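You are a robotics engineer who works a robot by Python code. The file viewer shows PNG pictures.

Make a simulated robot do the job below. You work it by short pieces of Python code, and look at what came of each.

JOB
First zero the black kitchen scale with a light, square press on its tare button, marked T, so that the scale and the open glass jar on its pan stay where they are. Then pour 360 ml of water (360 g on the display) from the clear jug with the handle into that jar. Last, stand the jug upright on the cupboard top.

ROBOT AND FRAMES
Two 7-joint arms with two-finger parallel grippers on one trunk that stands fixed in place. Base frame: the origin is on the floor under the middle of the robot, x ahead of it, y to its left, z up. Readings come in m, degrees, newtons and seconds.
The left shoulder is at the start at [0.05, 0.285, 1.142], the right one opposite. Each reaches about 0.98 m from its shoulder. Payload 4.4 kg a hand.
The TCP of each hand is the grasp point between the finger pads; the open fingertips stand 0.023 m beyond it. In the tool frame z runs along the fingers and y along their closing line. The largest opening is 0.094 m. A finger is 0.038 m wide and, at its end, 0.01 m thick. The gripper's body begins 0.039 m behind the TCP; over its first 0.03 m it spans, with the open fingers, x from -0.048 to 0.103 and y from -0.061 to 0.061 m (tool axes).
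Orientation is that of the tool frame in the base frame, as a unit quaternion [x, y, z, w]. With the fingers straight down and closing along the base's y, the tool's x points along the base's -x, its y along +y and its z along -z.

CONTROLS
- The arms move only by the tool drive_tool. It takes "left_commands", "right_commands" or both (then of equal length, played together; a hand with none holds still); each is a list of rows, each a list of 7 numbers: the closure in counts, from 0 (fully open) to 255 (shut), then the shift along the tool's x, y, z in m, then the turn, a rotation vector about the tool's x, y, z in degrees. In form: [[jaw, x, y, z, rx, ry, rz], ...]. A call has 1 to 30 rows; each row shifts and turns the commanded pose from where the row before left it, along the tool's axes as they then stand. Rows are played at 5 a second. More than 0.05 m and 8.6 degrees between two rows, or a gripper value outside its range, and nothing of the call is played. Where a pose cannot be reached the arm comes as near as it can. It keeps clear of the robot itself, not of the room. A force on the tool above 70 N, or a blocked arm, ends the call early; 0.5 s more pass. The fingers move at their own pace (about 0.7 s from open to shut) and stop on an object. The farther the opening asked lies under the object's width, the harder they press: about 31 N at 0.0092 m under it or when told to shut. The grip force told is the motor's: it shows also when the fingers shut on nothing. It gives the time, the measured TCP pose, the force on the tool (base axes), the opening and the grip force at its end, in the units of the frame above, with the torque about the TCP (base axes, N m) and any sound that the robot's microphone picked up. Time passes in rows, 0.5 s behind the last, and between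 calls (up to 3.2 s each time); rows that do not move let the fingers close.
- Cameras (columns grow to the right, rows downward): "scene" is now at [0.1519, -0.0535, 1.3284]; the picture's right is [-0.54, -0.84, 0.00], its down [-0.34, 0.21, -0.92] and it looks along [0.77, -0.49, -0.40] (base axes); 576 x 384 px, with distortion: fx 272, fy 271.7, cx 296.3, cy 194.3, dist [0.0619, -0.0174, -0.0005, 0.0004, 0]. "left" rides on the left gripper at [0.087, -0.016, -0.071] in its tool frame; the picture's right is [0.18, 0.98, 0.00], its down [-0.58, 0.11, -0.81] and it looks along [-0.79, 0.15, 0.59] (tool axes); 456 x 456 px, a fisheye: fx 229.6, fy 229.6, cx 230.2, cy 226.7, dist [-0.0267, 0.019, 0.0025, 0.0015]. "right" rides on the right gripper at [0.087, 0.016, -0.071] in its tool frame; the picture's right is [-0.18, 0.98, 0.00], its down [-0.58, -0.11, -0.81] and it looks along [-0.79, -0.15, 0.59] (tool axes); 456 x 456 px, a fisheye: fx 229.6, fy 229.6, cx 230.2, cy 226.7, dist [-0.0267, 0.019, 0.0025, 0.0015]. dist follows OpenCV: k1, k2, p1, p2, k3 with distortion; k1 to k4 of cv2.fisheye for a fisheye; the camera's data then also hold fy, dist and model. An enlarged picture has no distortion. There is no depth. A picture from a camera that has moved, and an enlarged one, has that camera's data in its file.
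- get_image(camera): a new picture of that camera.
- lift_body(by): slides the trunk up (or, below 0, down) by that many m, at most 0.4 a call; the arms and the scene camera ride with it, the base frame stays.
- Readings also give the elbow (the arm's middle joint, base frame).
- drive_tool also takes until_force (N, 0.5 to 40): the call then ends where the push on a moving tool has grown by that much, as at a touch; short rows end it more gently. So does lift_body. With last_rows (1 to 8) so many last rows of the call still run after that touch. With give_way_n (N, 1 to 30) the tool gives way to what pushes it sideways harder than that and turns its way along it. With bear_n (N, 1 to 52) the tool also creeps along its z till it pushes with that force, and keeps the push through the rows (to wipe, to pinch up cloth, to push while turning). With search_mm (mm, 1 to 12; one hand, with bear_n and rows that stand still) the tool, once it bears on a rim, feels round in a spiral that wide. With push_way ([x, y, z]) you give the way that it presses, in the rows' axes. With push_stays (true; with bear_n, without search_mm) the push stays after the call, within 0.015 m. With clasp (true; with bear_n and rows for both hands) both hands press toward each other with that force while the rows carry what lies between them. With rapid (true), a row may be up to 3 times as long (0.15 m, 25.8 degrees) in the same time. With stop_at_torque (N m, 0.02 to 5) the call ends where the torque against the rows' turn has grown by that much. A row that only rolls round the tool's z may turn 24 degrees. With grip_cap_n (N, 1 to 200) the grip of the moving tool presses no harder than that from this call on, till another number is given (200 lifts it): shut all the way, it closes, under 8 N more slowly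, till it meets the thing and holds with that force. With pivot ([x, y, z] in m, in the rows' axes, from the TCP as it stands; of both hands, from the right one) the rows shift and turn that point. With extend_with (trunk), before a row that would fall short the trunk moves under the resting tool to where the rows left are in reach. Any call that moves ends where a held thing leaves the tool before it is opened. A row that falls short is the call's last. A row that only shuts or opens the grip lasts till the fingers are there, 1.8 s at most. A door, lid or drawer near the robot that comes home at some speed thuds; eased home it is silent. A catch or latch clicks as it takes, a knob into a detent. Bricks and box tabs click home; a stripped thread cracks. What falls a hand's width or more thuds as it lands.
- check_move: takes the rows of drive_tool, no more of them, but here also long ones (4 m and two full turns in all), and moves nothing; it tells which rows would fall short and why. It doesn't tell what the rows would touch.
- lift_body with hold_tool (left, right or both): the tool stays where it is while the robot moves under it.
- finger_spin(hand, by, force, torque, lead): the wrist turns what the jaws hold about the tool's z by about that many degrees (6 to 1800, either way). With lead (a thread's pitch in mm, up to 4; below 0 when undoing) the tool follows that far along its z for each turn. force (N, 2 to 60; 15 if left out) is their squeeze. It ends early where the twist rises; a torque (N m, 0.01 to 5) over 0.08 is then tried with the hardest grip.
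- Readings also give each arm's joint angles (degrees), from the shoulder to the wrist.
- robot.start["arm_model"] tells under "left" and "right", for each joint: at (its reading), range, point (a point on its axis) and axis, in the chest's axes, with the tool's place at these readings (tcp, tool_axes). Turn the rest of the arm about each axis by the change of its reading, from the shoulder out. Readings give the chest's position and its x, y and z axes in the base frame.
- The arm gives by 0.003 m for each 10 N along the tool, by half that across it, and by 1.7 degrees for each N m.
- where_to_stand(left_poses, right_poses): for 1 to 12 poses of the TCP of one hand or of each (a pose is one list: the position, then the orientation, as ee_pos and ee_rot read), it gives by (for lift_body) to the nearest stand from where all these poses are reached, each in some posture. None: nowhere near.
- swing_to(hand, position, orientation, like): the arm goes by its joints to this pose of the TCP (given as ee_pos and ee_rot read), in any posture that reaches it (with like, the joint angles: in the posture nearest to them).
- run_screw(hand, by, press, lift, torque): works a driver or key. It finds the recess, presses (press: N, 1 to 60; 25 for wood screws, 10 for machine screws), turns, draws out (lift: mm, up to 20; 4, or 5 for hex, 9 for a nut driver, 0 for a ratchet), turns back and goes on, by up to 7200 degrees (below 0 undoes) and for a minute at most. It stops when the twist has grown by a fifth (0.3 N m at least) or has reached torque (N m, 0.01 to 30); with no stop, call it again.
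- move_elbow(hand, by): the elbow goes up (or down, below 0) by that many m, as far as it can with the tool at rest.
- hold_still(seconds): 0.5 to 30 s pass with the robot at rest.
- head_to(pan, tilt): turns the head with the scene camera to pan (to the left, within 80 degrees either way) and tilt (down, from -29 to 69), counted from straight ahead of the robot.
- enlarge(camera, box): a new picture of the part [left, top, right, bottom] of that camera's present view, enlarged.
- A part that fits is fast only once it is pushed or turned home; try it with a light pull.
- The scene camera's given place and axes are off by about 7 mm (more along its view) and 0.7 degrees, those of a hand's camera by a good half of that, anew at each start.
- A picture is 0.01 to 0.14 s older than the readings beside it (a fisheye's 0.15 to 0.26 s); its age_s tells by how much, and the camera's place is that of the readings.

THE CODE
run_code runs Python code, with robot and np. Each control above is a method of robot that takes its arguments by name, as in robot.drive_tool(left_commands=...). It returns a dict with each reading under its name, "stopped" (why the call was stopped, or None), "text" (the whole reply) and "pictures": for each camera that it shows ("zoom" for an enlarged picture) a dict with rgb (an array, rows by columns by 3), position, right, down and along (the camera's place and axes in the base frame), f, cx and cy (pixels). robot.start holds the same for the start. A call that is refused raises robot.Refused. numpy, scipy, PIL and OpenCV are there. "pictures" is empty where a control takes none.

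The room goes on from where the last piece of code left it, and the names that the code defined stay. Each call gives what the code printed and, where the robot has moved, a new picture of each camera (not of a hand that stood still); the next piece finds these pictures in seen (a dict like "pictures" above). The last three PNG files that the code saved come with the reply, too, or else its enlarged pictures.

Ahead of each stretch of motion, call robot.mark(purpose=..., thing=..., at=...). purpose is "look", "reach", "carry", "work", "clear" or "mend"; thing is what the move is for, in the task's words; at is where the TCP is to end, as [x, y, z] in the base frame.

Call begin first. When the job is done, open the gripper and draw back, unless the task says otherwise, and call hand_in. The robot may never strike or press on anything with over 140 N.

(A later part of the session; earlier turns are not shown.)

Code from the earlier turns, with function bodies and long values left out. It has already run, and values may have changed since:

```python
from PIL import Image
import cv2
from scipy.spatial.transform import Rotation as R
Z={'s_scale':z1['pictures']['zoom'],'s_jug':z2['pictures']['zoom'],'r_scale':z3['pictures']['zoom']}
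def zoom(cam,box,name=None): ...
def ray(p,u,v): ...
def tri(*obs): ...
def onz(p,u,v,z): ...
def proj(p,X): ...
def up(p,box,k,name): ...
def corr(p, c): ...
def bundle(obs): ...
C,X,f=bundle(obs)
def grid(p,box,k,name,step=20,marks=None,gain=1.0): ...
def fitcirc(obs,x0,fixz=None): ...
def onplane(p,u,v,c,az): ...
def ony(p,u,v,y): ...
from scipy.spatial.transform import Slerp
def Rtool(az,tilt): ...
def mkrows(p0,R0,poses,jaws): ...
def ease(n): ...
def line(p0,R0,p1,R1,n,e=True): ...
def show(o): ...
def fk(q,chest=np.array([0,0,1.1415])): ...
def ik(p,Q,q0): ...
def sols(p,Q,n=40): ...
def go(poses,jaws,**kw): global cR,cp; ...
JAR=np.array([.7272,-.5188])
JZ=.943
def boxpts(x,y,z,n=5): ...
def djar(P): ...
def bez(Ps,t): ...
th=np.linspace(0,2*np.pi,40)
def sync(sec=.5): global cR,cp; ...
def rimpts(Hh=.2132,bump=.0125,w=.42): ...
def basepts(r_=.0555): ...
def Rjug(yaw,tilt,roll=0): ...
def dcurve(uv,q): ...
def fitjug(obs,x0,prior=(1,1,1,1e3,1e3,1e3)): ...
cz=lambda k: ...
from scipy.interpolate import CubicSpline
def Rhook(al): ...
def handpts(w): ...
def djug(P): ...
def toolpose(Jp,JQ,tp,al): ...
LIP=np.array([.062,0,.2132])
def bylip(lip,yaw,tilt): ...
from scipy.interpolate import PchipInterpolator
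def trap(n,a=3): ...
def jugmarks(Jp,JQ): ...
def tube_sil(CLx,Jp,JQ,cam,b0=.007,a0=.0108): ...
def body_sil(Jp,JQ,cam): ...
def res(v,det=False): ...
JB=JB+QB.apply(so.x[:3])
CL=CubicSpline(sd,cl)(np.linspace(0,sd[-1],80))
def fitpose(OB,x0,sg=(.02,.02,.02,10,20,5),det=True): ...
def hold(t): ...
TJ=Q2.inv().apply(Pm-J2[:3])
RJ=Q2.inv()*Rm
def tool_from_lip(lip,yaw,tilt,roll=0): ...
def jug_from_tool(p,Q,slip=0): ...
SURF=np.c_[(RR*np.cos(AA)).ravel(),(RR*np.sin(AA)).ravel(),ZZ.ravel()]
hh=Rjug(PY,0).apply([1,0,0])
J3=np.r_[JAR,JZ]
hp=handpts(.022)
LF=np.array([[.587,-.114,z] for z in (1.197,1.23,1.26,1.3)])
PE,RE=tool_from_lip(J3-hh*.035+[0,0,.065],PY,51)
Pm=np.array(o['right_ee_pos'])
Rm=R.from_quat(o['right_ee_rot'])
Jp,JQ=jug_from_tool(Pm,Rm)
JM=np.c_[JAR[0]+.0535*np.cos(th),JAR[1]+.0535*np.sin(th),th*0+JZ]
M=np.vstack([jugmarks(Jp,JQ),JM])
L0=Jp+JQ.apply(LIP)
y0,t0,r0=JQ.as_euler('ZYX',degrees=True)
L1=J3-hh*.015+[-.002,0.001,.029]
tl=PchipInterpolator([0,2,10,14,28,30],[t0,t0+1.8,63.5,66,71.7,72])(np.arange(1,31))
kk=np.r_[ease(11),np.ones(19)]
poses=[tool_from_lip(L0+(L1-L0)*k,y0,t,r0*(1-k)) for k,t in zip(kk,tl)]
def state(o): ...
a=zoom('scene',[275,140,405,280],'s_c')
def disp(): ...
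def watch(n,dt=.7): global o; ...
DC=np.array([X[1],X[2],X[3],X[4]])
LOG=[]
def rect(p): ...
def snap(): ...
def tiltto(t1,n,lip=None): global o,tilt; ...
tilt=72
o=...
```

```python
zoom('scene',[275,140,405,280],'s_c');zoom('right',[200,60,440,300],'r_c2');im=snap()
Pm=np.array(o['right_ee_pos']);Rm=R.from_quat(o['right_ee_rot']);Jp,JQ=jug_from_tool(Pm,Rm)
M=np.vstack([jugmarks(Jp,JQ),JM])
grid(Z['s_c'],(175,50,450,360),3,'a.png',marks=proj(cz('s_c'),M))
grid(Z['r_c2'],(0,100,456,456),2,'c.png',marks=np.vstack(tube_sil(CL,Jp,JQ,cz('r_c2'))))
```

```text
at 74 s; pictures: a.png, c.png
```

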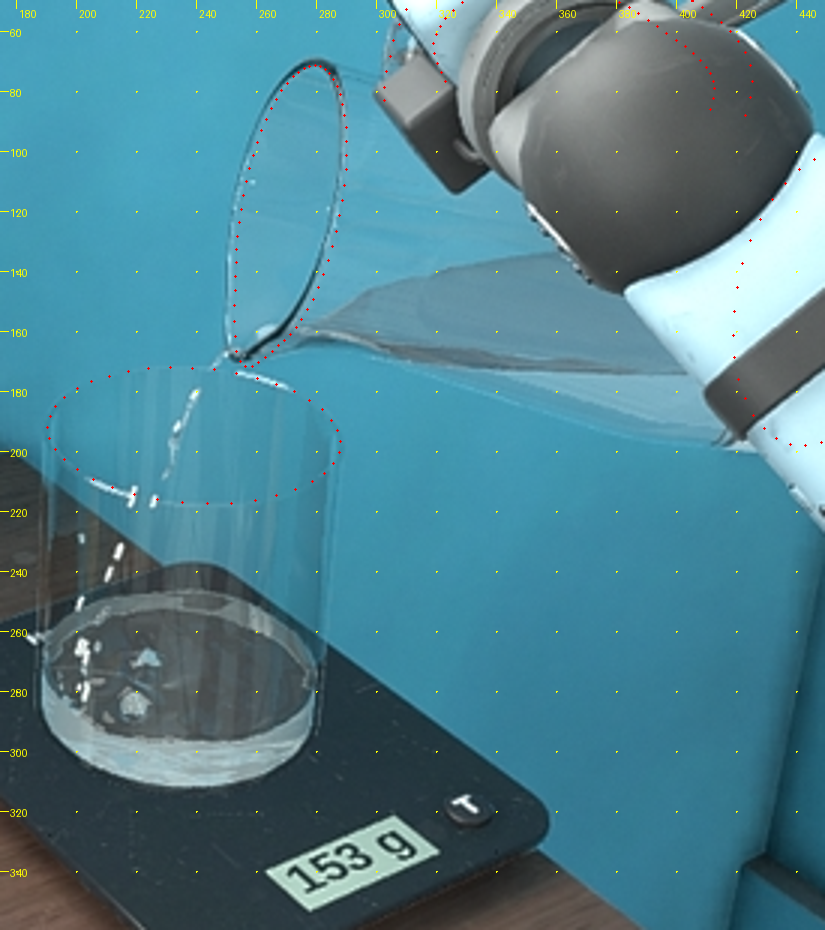

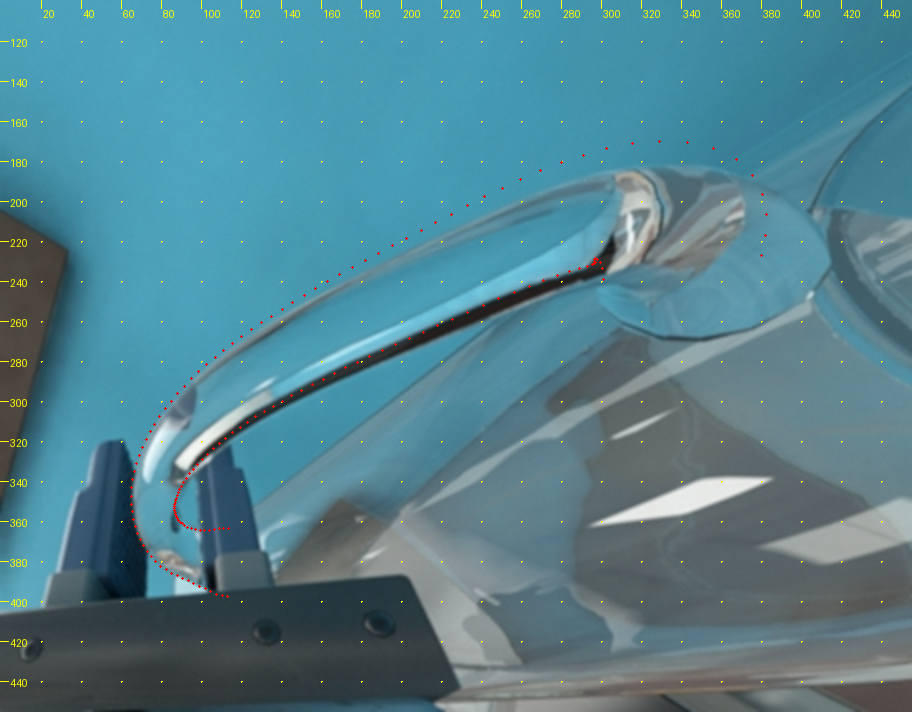

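```python
L2=L1-hh*.009
ts=np.linspace(77,81.8,19)[1:]
o=go([tool_from_lip(L1+(L2-L1)*min(1,(i+1)/10),y0,t) for i,t in enumerate(ts)],255);tilt=81.8;L1=L2;state(o);show(o)
LOG=[];snap()
Image.fromarray(zoom('scene',[275,140,405,280],'s_c2')['rgb']).save('b.png')
for i in range(4):
    o=robot.hold_still(seconds=.5);snap()
print([l[:2] for l in LOG])
Image.fromarray(np.hstack([l[2] for l in LOG])).save('d.png')
```

```text
81.1 tilt 82.36 lip [-0.0118 -0.0232  0.0305]
None {'time_s': 81.1, 'right_ee_pos': [0.6872, -0.5902, 1.1152], 'right_ee_rot': [0.579, -0.41, 0.692, -0.131], 'right_ft_force': [-0.2, -0.9, -11.5], 'right_moment': [0.8, -0.34, 0.03], 'right_grip_width': 0.0213, 'right_gripper_force': 26.5, 'right_joint angles': [29.8, 48.7, -5.9, 102.7, -0.9, -50.7, -89.0], 'right_elbow': [0.2051, -0.5981, 0.9097], "right joints allow a turn about the tool's z of": [360.0, -120.0], 'chest position': [0.0001, -0.0003, 1.1425]}
[(81.1, 81.8), (82.0, 81.8), (82.8, 81.8), (83.4, 81.8), (84.0, 81.8)]
at 84 s; pictures: scene, right, b.png, d.png
```

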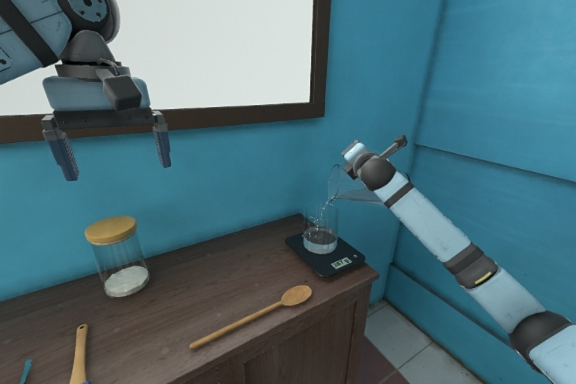

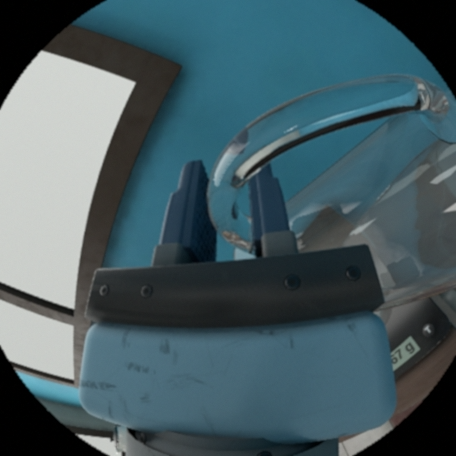

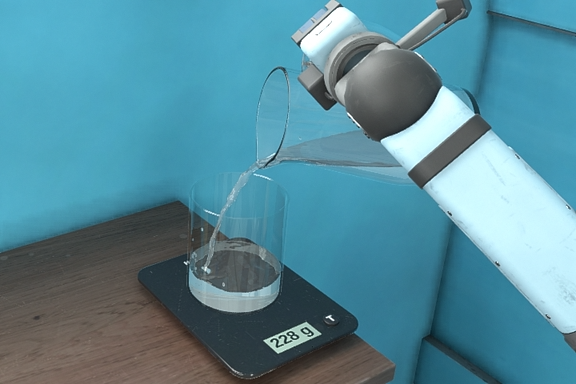

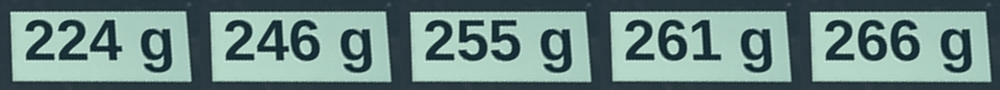

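```python
LOG=[];snap()
tiltto(84.4,10);snap()
for i in range(3):
    o=robot.hold_still(seconds=.6);snap()
print([l[:2] for l in LOG])
Image.fromarray(np.hstack([l[2] for l in LOG])).save('d.png')
```

```text
90.0 tilt 84.59 lip [-0.0123 -0.021   0.0298]
[(84.0, 81.8), (90.0, 84.4), (90.7, 84.4), (91.4, 84.4), (92.1, 84.4)]
at 92 s; pictures: scene, right, d.png
```

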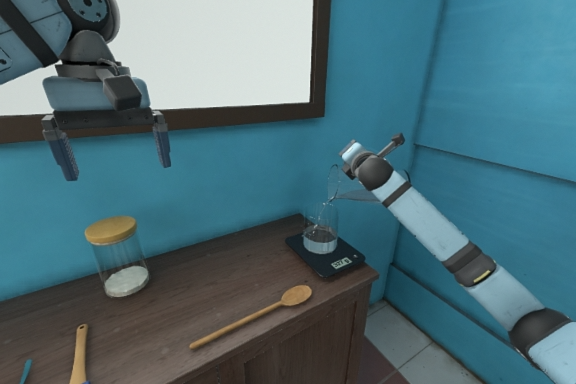

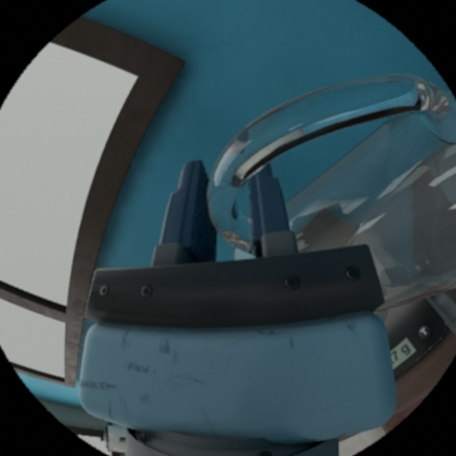

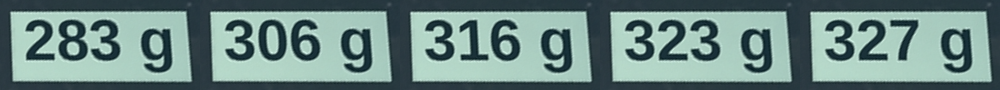

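```python
gray=lambda a:cv2.GaussianBlur(cv2.cvtColor(a,cv2.COLOR_RGB2GRAY),(0,0),1.0).astype(np.float32)
XS=[23,56,88];TM={}
for im_,txt in [(rect(Z['s_scale']),'450'),(im,'153')]+list(zip([l[2] for l in LOG],['283','306','316','323','327'])):
    for x,ch in zip(XS,txt): TM[ch]=gray(im_)[16:66,x:x+32]
TM['9']=TM['6'][::-1,::-1].copy()
def ocr(im_):
    g_=gray(im_);s_='';sc_=[]
    for x in XS:
        r_={ch:cv2.matchTemplate(g_[12:70,x-4:x+36],t,cv2.TM_CCOEFF_NORMED).max() for ch,t in TM.items()}
        ch=max(r_,key=r_.get);s_+=ch;sc_.append(r_[ch])
    return int(s_),float(min(sc_))
LOG=[];v,sc_=ocr(snap());print(v,sc_)
if sc_>.75 and 327<=v<358:
    dt_=np.clip((360-v-2)/23,.1,1.0)
    tiltto(tilt+dt_,3)
    hist=[]
    for i in range(24):
        v,sc_=ocr(snap());hist.append((o['time_s'],v));print(o['time_s'],tilt,v,round(sc_,2))
        rate=(v-hist[-3][1])/(hist[-1][0]-hist[-3][0]) if len(hist)>2 else 5
        if sc_<.7 or v+rate*.7>=359.6: break
        if len(hist)>4 and v+rate*4<359: tiltto(tilt+.25,1);hist=[]
        else: o=robot.hold_still(seconds=.5)
tl=tilt+(58-tilt)*trap(10,2)
L3=J3-hh*.026+[-.002,.001,.05]
poses=[tool_from_lip(L1+(L3-L1)*k,y0,t) for k,t in zip(trap(10,2),tl)]
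print([round(min(djar(b.apply(SURF)+a) for a,b in [jug_from_tool(p,Q,s_) for p,Q in poses]),3) for s_ in(0,5)])
o=go(poses,255);tilt=58;state(o);snap()
o=robot.hold_still(seconds=.8);print(ocr(snap()));show(o)
Image.fromarray(np.hstack([l[2] for l in LOG[-6:]])).save('d.png')
Image.fromarray(zoom('scene',[275,140,405,280],'s_c2')['rgb']).save('b.png')
```

```text
338 0.9883537888526917
96.5 tilt 85.9 lip [-0.0115 -0.023   0.0308]
96.5 85.2695652173913 341 0.99
97.2 85.2695652173913 349 0.98
97.8 85.2695652173913 355 1.0
[np.float64(0.028), np.float64(0.033)]
100.4 tilt 58.72 lip [-0.014  -0.0242  0.0503]
(366, 0.9948747158050537)
None {'time_s': 101.2, 'right_ee_pos': [0.6632, -0.6387, 1.1008], 'right_ee_rot': [0.483, -0.52, 0.65, -0.27], 'right_ft_force': [0.3, -0.5, -10.4], 'right_mean force': [0.07, 0.15, -10.51], 'right_moment': [0.31, -0.11, 0.0], 'right_grip_width': 0.0208, 'right_gripper_force': 25.4, 'right_joint angles': [23.3, 43.8, 7.5, 101.9, 5.2, -45.7, -78.5], 'right_elbow': [0.1902, -0.5785, 0.8712], 'chest position': [-0.0001, -0.0002, 1.1421]}
at 101 s; pictures: scene, right, d.png, b.png
```

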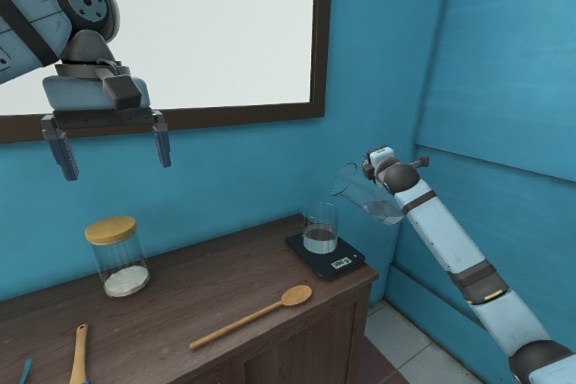

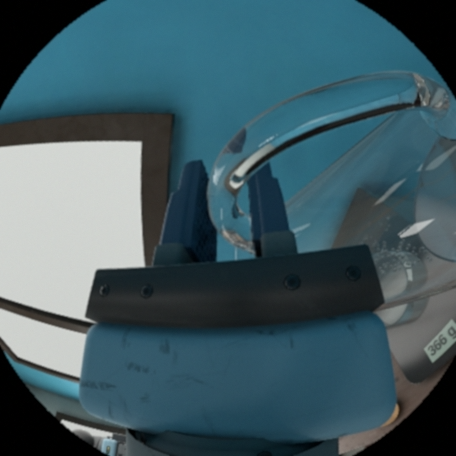

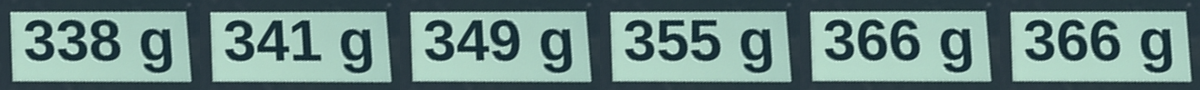

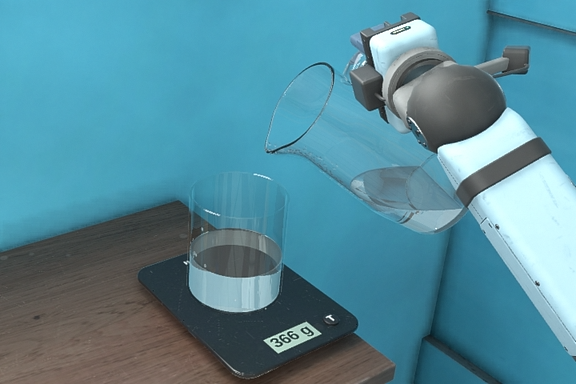

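```python
Pm=np.array(o['right_ee_pos']);Rm=R.from_quat(o['right_ee_rot']);cp,cR=Pm,Rm
JE=np.array([.846,-.170,JB[2]]);QE=Rjug(66,0)
PE=JE+QE.apply(TJ)+[0,0,.03];RE=QE*RJ
sl=Slerp([0,1],R.concatenate([cR,RE]))
cs=CubicSpline([0,5,10,17,23,30],np.array([cp,[.667,-.635,1.165],[.695,-.58,1.21],[.765,-.41,1.20],[.80,-.29,1.135],PE]),bc_type='clamped')
ks=np.r_[trap(25,5),np.ones(5)]
poses=[(cs(i+1),sl(min(1,ks[i]))) for i in range(30)]
cl_=[round(min(djar(b.apply(SURF)+a) for a,b in [jug_from_tool(p,Q,s_) for p,Q in poses]),3) for s_ in(-8,0,5)]
lf_=min(np.linalg.norm((Q.apply(hp)+p)[:,None]-LF,axis=2).min() for p,Q in poses);print(cl_,lf_)
ck=robot.check_move(right_commands=mkrows(cp,cR,poses,255))['text'];print(ck)
if min(cl_)>.022 and lf_>.05 and 'every row' in ck:
    robot.mark(purpose='carry',thing='clear jug with the handle',at=list(PE-[0,0,.03]))
    o=go(poses,255);show(o);state(o)
    zoom('right',[200,60,440,300],'r_e');zoom('scene',[145,165,265,285],'s_e');zoom('left',[70,100,220,250],'l_e')
    Pm=np.array(o['right_ee_pos']);Rm=R.from_quat(o['right_ee_rot']);Jp,JQ=jug_from_tool(Pm,Rm);M=jugmarks(Jp,JQ)
    grid(Z['s_e'],(130,30,380,340),3,'a.png',marks=proj(cz('s_e'),M));grid(Z['l_e'],(120,110,420,456),3,'b.png',marks=proj(cz('l_e'),M));grid(Z['r_e'],(0,100,456,456),2,'c.png',marks=np.vstack(tube_sil(CL,Jp,JQ,cz('r_e'))))
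```

```text
[np.float64(0.04), np.float64(0.04), np.float64(0.039)] 0.07451723641176382
every row is in reach
None {'time_s': 108.3, 'right_ee_pos': [0.8068, -0.2447, 1.0067], 'right_ee_rot': [-0.175, 0.689, -0.426, 0.559], 'right_ft_force': [0.3, -0.5, -10.1], 'right_moment': [-0.71, 0.36, 0.02], 'right_grip_width': 0.0209, 'right_gripper_force': 25.4, 'right_joint angles': [35.9, -6.2, -7.3, 85.5, -50.4, -44.5, -11.1], 'right_elbow': [0.3122, -0.235, 0.816], "right joints allow a turn about the tool's z of": [30.0, -250.0], 'chest position': [0.0012, -0.0008, 1.1423]}
108.3 tilt 0.17 lip [0.1439 0.4072 0.1   ]
at 108 s; pictures: scene, right, a.png, b.png, c.png
```

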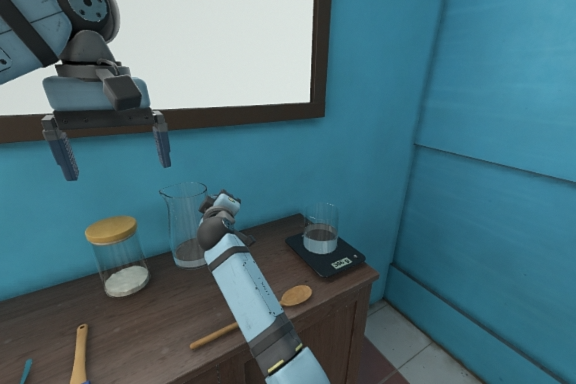

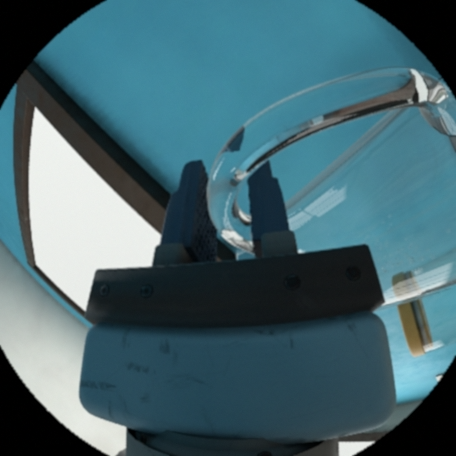

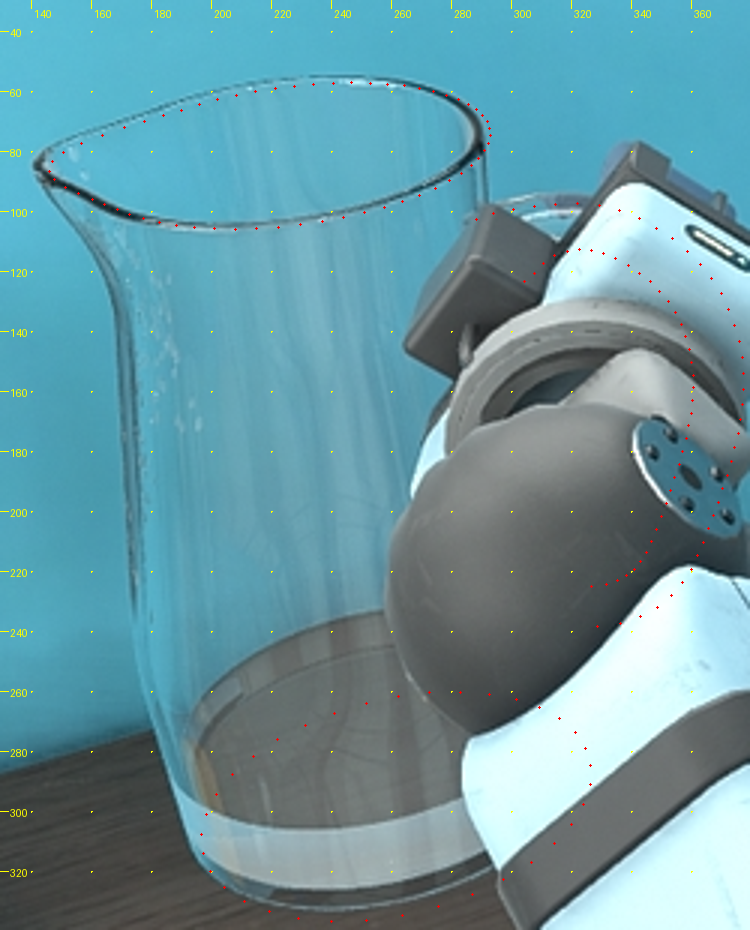

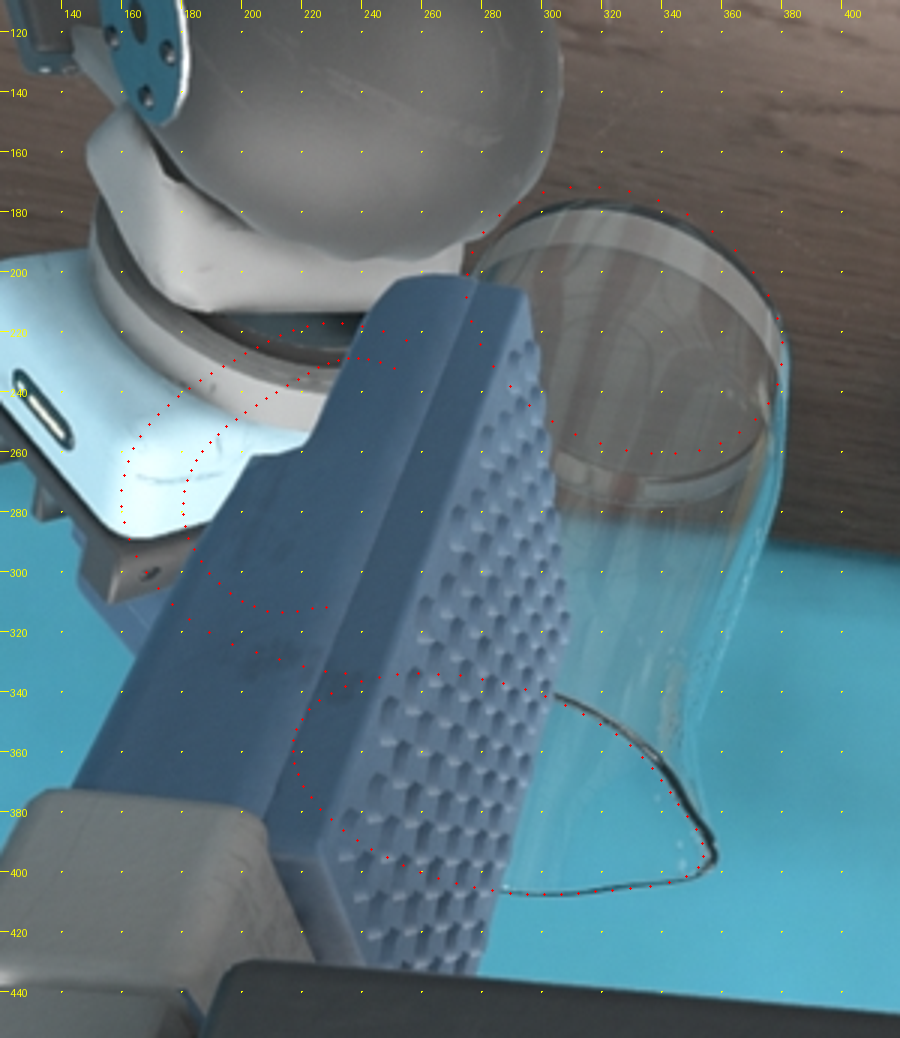

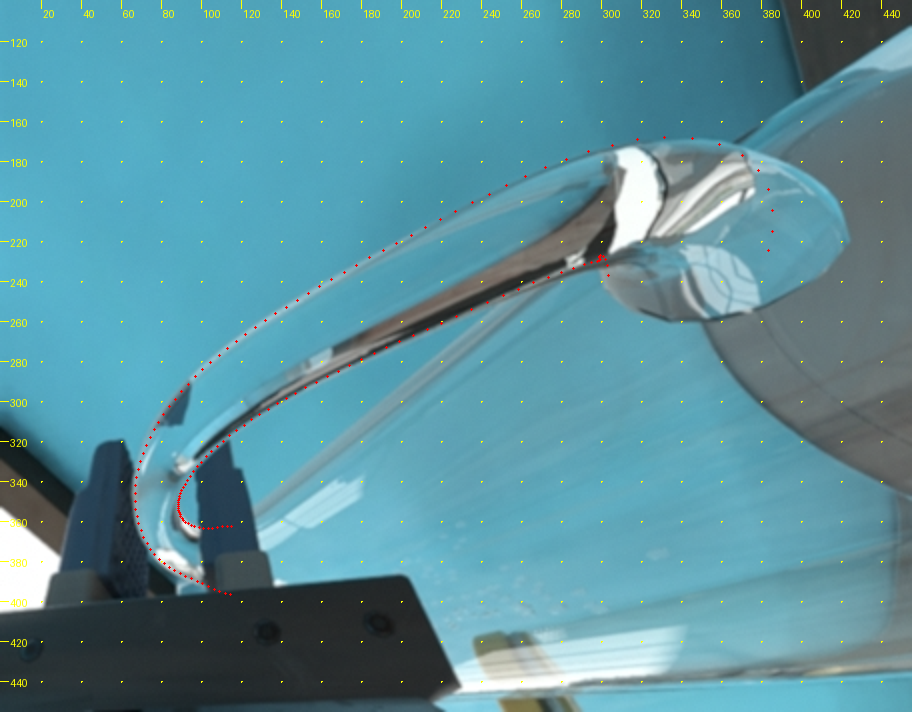

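```python
cp,cR=Pm,Rm
dz=np.cumsum([.003,.005,.005,.005,.004,.003,.002]+[.0012]*12)
o=go([(cp-[0,0,d],cR) for d in dz],255,until_force=6);show(o);state(o)
o=sync();show(o);Jp,JQ=jug_from_tool(cp,cR);print(Jp,JQ.as_euler('ZYX',degrees=True))
```

```text
stopped in row 17 (right hand): the force on the tool changed by as much as was asked; the commanded pose now lies on the row's line, as far along as the tool got {'time_s': 112.2, 'right_ee_pos': [0.8065, -0.2441, 0.9734], 'right_ee_rot': [-0.172, 0.689, -0.425, 0.561], 'right_ft_force': [-0.7, -0.3, -5.2], 'right_moment': [-0.69, 0.3, 0.02], 'right_grip_width': 0.0209, 'right_gripper_force': 26.0, 'right_joint angles': [33.6, -6.3, -7.0, 83.8, -54.0, -41.6, -6.6], 'right_elbow': [0.2993, -0.2384, 0.8063], "right joints allow a turn about the tool's z of": [30.0, -250.0], 'chest position': [0.001, 0.0001, 1.1414]}
112.2 tilt 0.45 lip [0.1436 0.4076 0.0677]
None {'time_s': 112.7, 'right_ee_pos': [0.8062, -0.2438, 0.9734], 'right_ee_rot': [-0.172, 0.689, -0.425, 0.561], 'right_ft_force': [-0.6, -1.5, -7.1], 'right_mean force': [-0.95, -0.98, -5.78], 'right_moment': [-0.69, 0.29, 0.01], 'right_grip_width': 0.0209, 'right_gripper_force': 25.7, 'right_joint angles': [33.6, -6.4, -7.1, 83.8, -54.0, -41.7, -6.7], 'right_elbow': [0.296, -0.2369, 0.8059], 'chest position': [0.0011, 0.0001, 1.1415]}
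[ 0.8462 -0.1661  0.797 ] [66.2925 -0.447   0.0283]
at 113 s; pictures: scene, right
```

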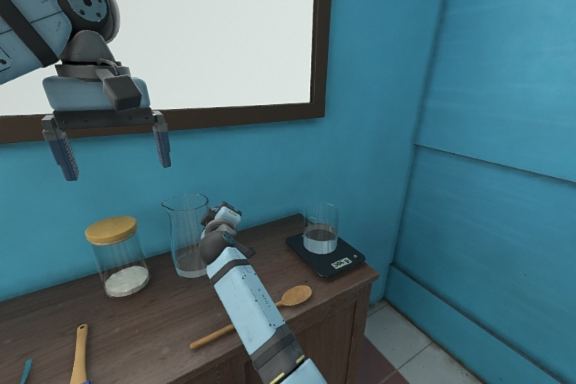

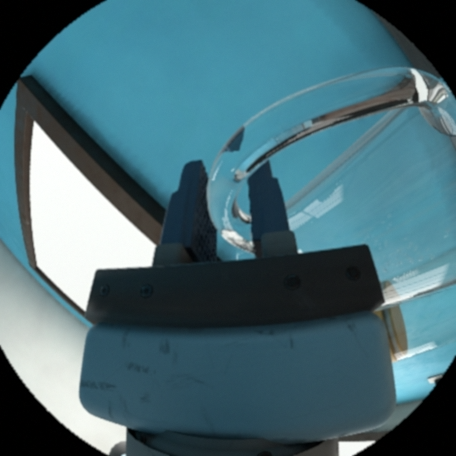

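```python
JF=Jp+[0,0,-.0008];QF=Rjug(66.3,0)
p1=JF+Rjug(66.3,.4).apply(TJ)-[0,0,.0008];R1=Rjug(66.3,.4)*RJ
OUTP,OUTR=toolpose(JF,QF,[-.0932,.0055,.171],42)
BACK=OUTP+QF.apply([-.03,.15,.04])
robot.mark(purpose='clear',thing='clear jug with the handle',at=list(BACK))
poses=[(p1,R1)]*4+line(p1,R1,OUTP,OUTR,4,False)+[(OUTP,OUTR)]*2
o=go(poses,[255,210,185,175,165,155,145,138,138,138]);show(o)
Pm=np.array(o['right_ee_pos']);Rm=R.from_quat(o['right_ee_rot']);print(QF.inv().apply(Pm-JF))
zoom('right',[170,60,410,300],'r_f');grid(Z['r_f'],(0,50,456,456),2,'c.png',marks=np.vstack(tube_sil(CL,JF,QF,cz('r_f'))))
```

```text
None {'time_s': 116.0, 'right_ee_pos': [0.8026, -0.2489, 0.9653], 'right_ee_rot': [-0.148, 0.689, -0.413, 0.577], 'right_ft_force': [0.1, -0.1, -0.6], 'right_mean force': [0.01, 0.25, -0.23], 'right_moment': [0.01, 0.0, -0.01], 'right_grip_width': 0.0441, 'right_gripper_force': 0.0, 'right_joint angles': [32.7, -6.8, -6.0, 83.5, -56.2, -39.7, -1.9], 'right_elbow': [0.2888, -0.2293, 0.8016], "right joints allow a turn about the tool's z of": [30.0, -260.0], 'chest position': [0.0005, 0.0003, 1.1415]}
[-0.0933  0.0066  0.1691]
at 116 s; pictures: scene, right, c.png
```

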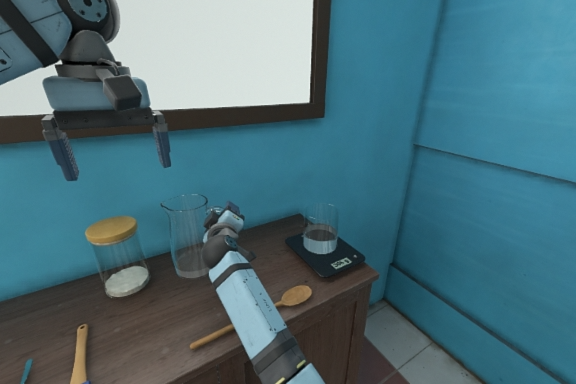

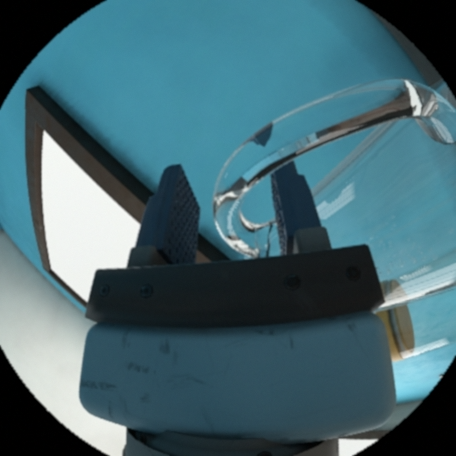

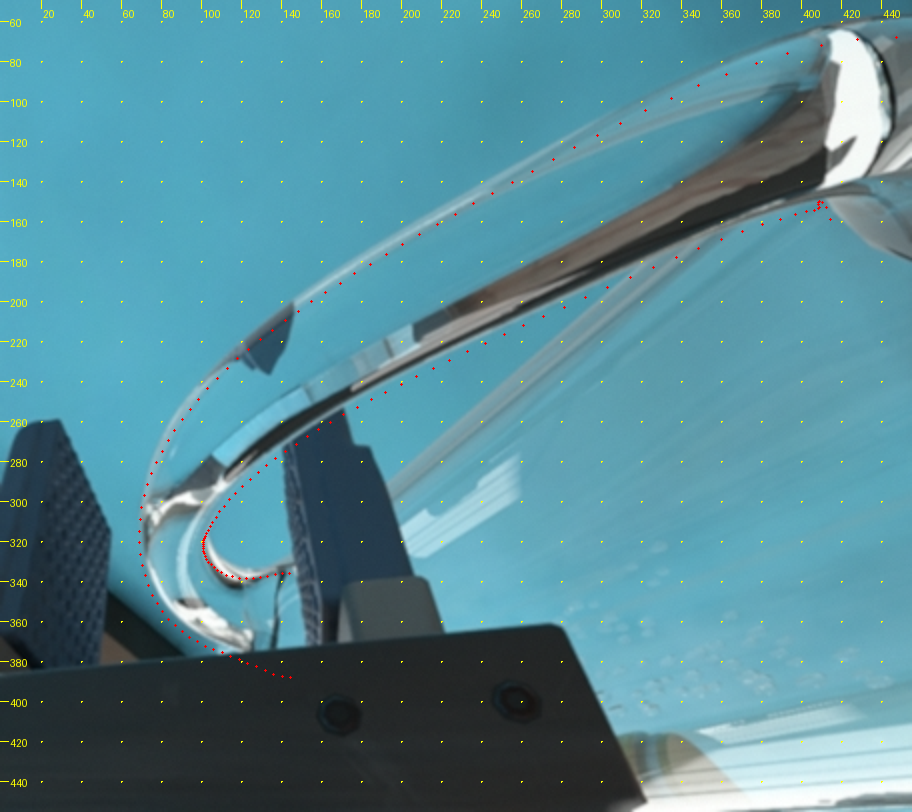

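```python
cp,cR=Pm,Rm
offs=[(0,.004,0),(0,.012,.0005),(0,.023,.001),(0,.036,.001),(-.001,.052,.002),(-.006,.07,.005),(-.016,.09,.011),(-.031,.108,.019),(-.048,.124,.027),(-.064,.137,.034),(-.075,.146,.038),(-.08,.15,.04)]
poses=[(cp+QF.apply(d),cR) for d in offs]
print(min(djar(Q.apply(handpts(.094))+p) for p,Q in poses))
robot.mark(purpose='clear',thing='clear jug with the handle',at=list(poses[-1][0]))
o=go(poses,[138]*6+[80,0,0,0,0,0]);show(o)
zoom('scene',[270,190,380,290],'s_end');zoom('scene',[60,170,400,384],'s_wend');zoom('left',[0,30,260,250],'l_end')
e=cz('s_end');print(proj(e,X[0]))
```

```text
0.15862447616006545
None {'time_s': 119.2, 'right_ee_pos': [0.6335, -0.2631, 1.0069], 'right_ee_rot': [-0.151, 0.689, -0.414, 0.575], 'right_ft_force': [-1.0, 0.0, 0.5], 'right_moment': [0.02, -0.01, 0.0], 'right_grip_width': 0.0939, 'right_gripper_force': 0.0, 'right_joint angles': [17.7, 2.5, -14.6, 116.8, -44.8, -57.5, -12.0], 'right_elbow': [0.1944, -0.2984, 0.7493], "right joints allow a turn about the tool's z of": [0.0, -260.0], 'chest position': [0.0005, 0.0003, 1.1415]}
[[403.9202 254.4546]]
at 119 s; pictures: scene, right, 158_zoom.png, 159_zoom.png, 160_zoom.png
```

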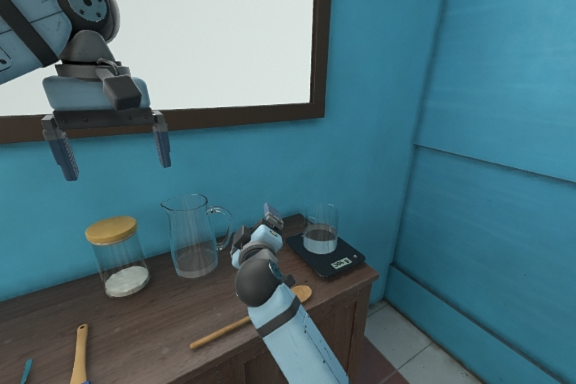

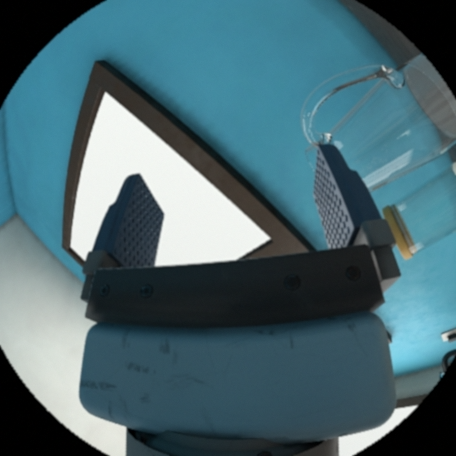

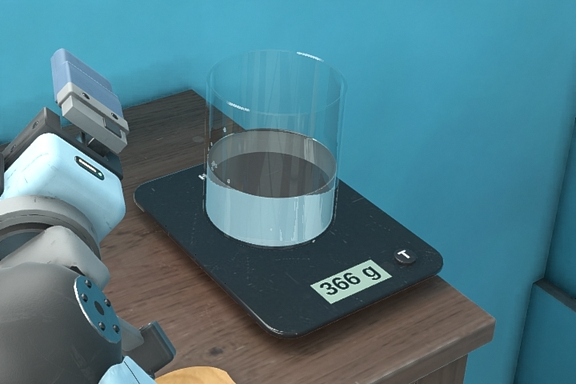

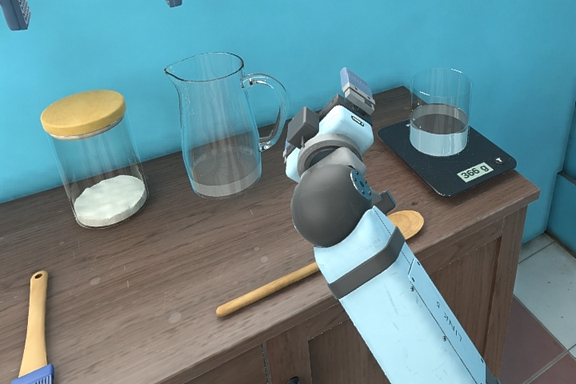

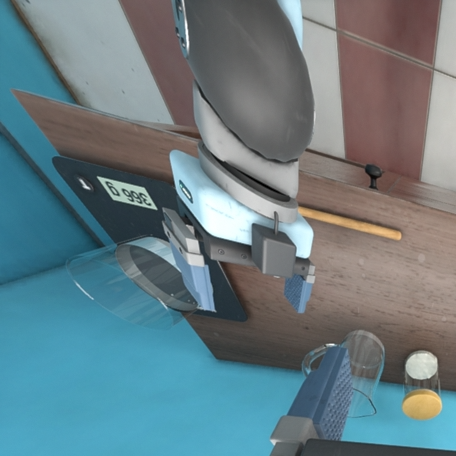

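Request:
hand_in()

```text
Handed in.
```

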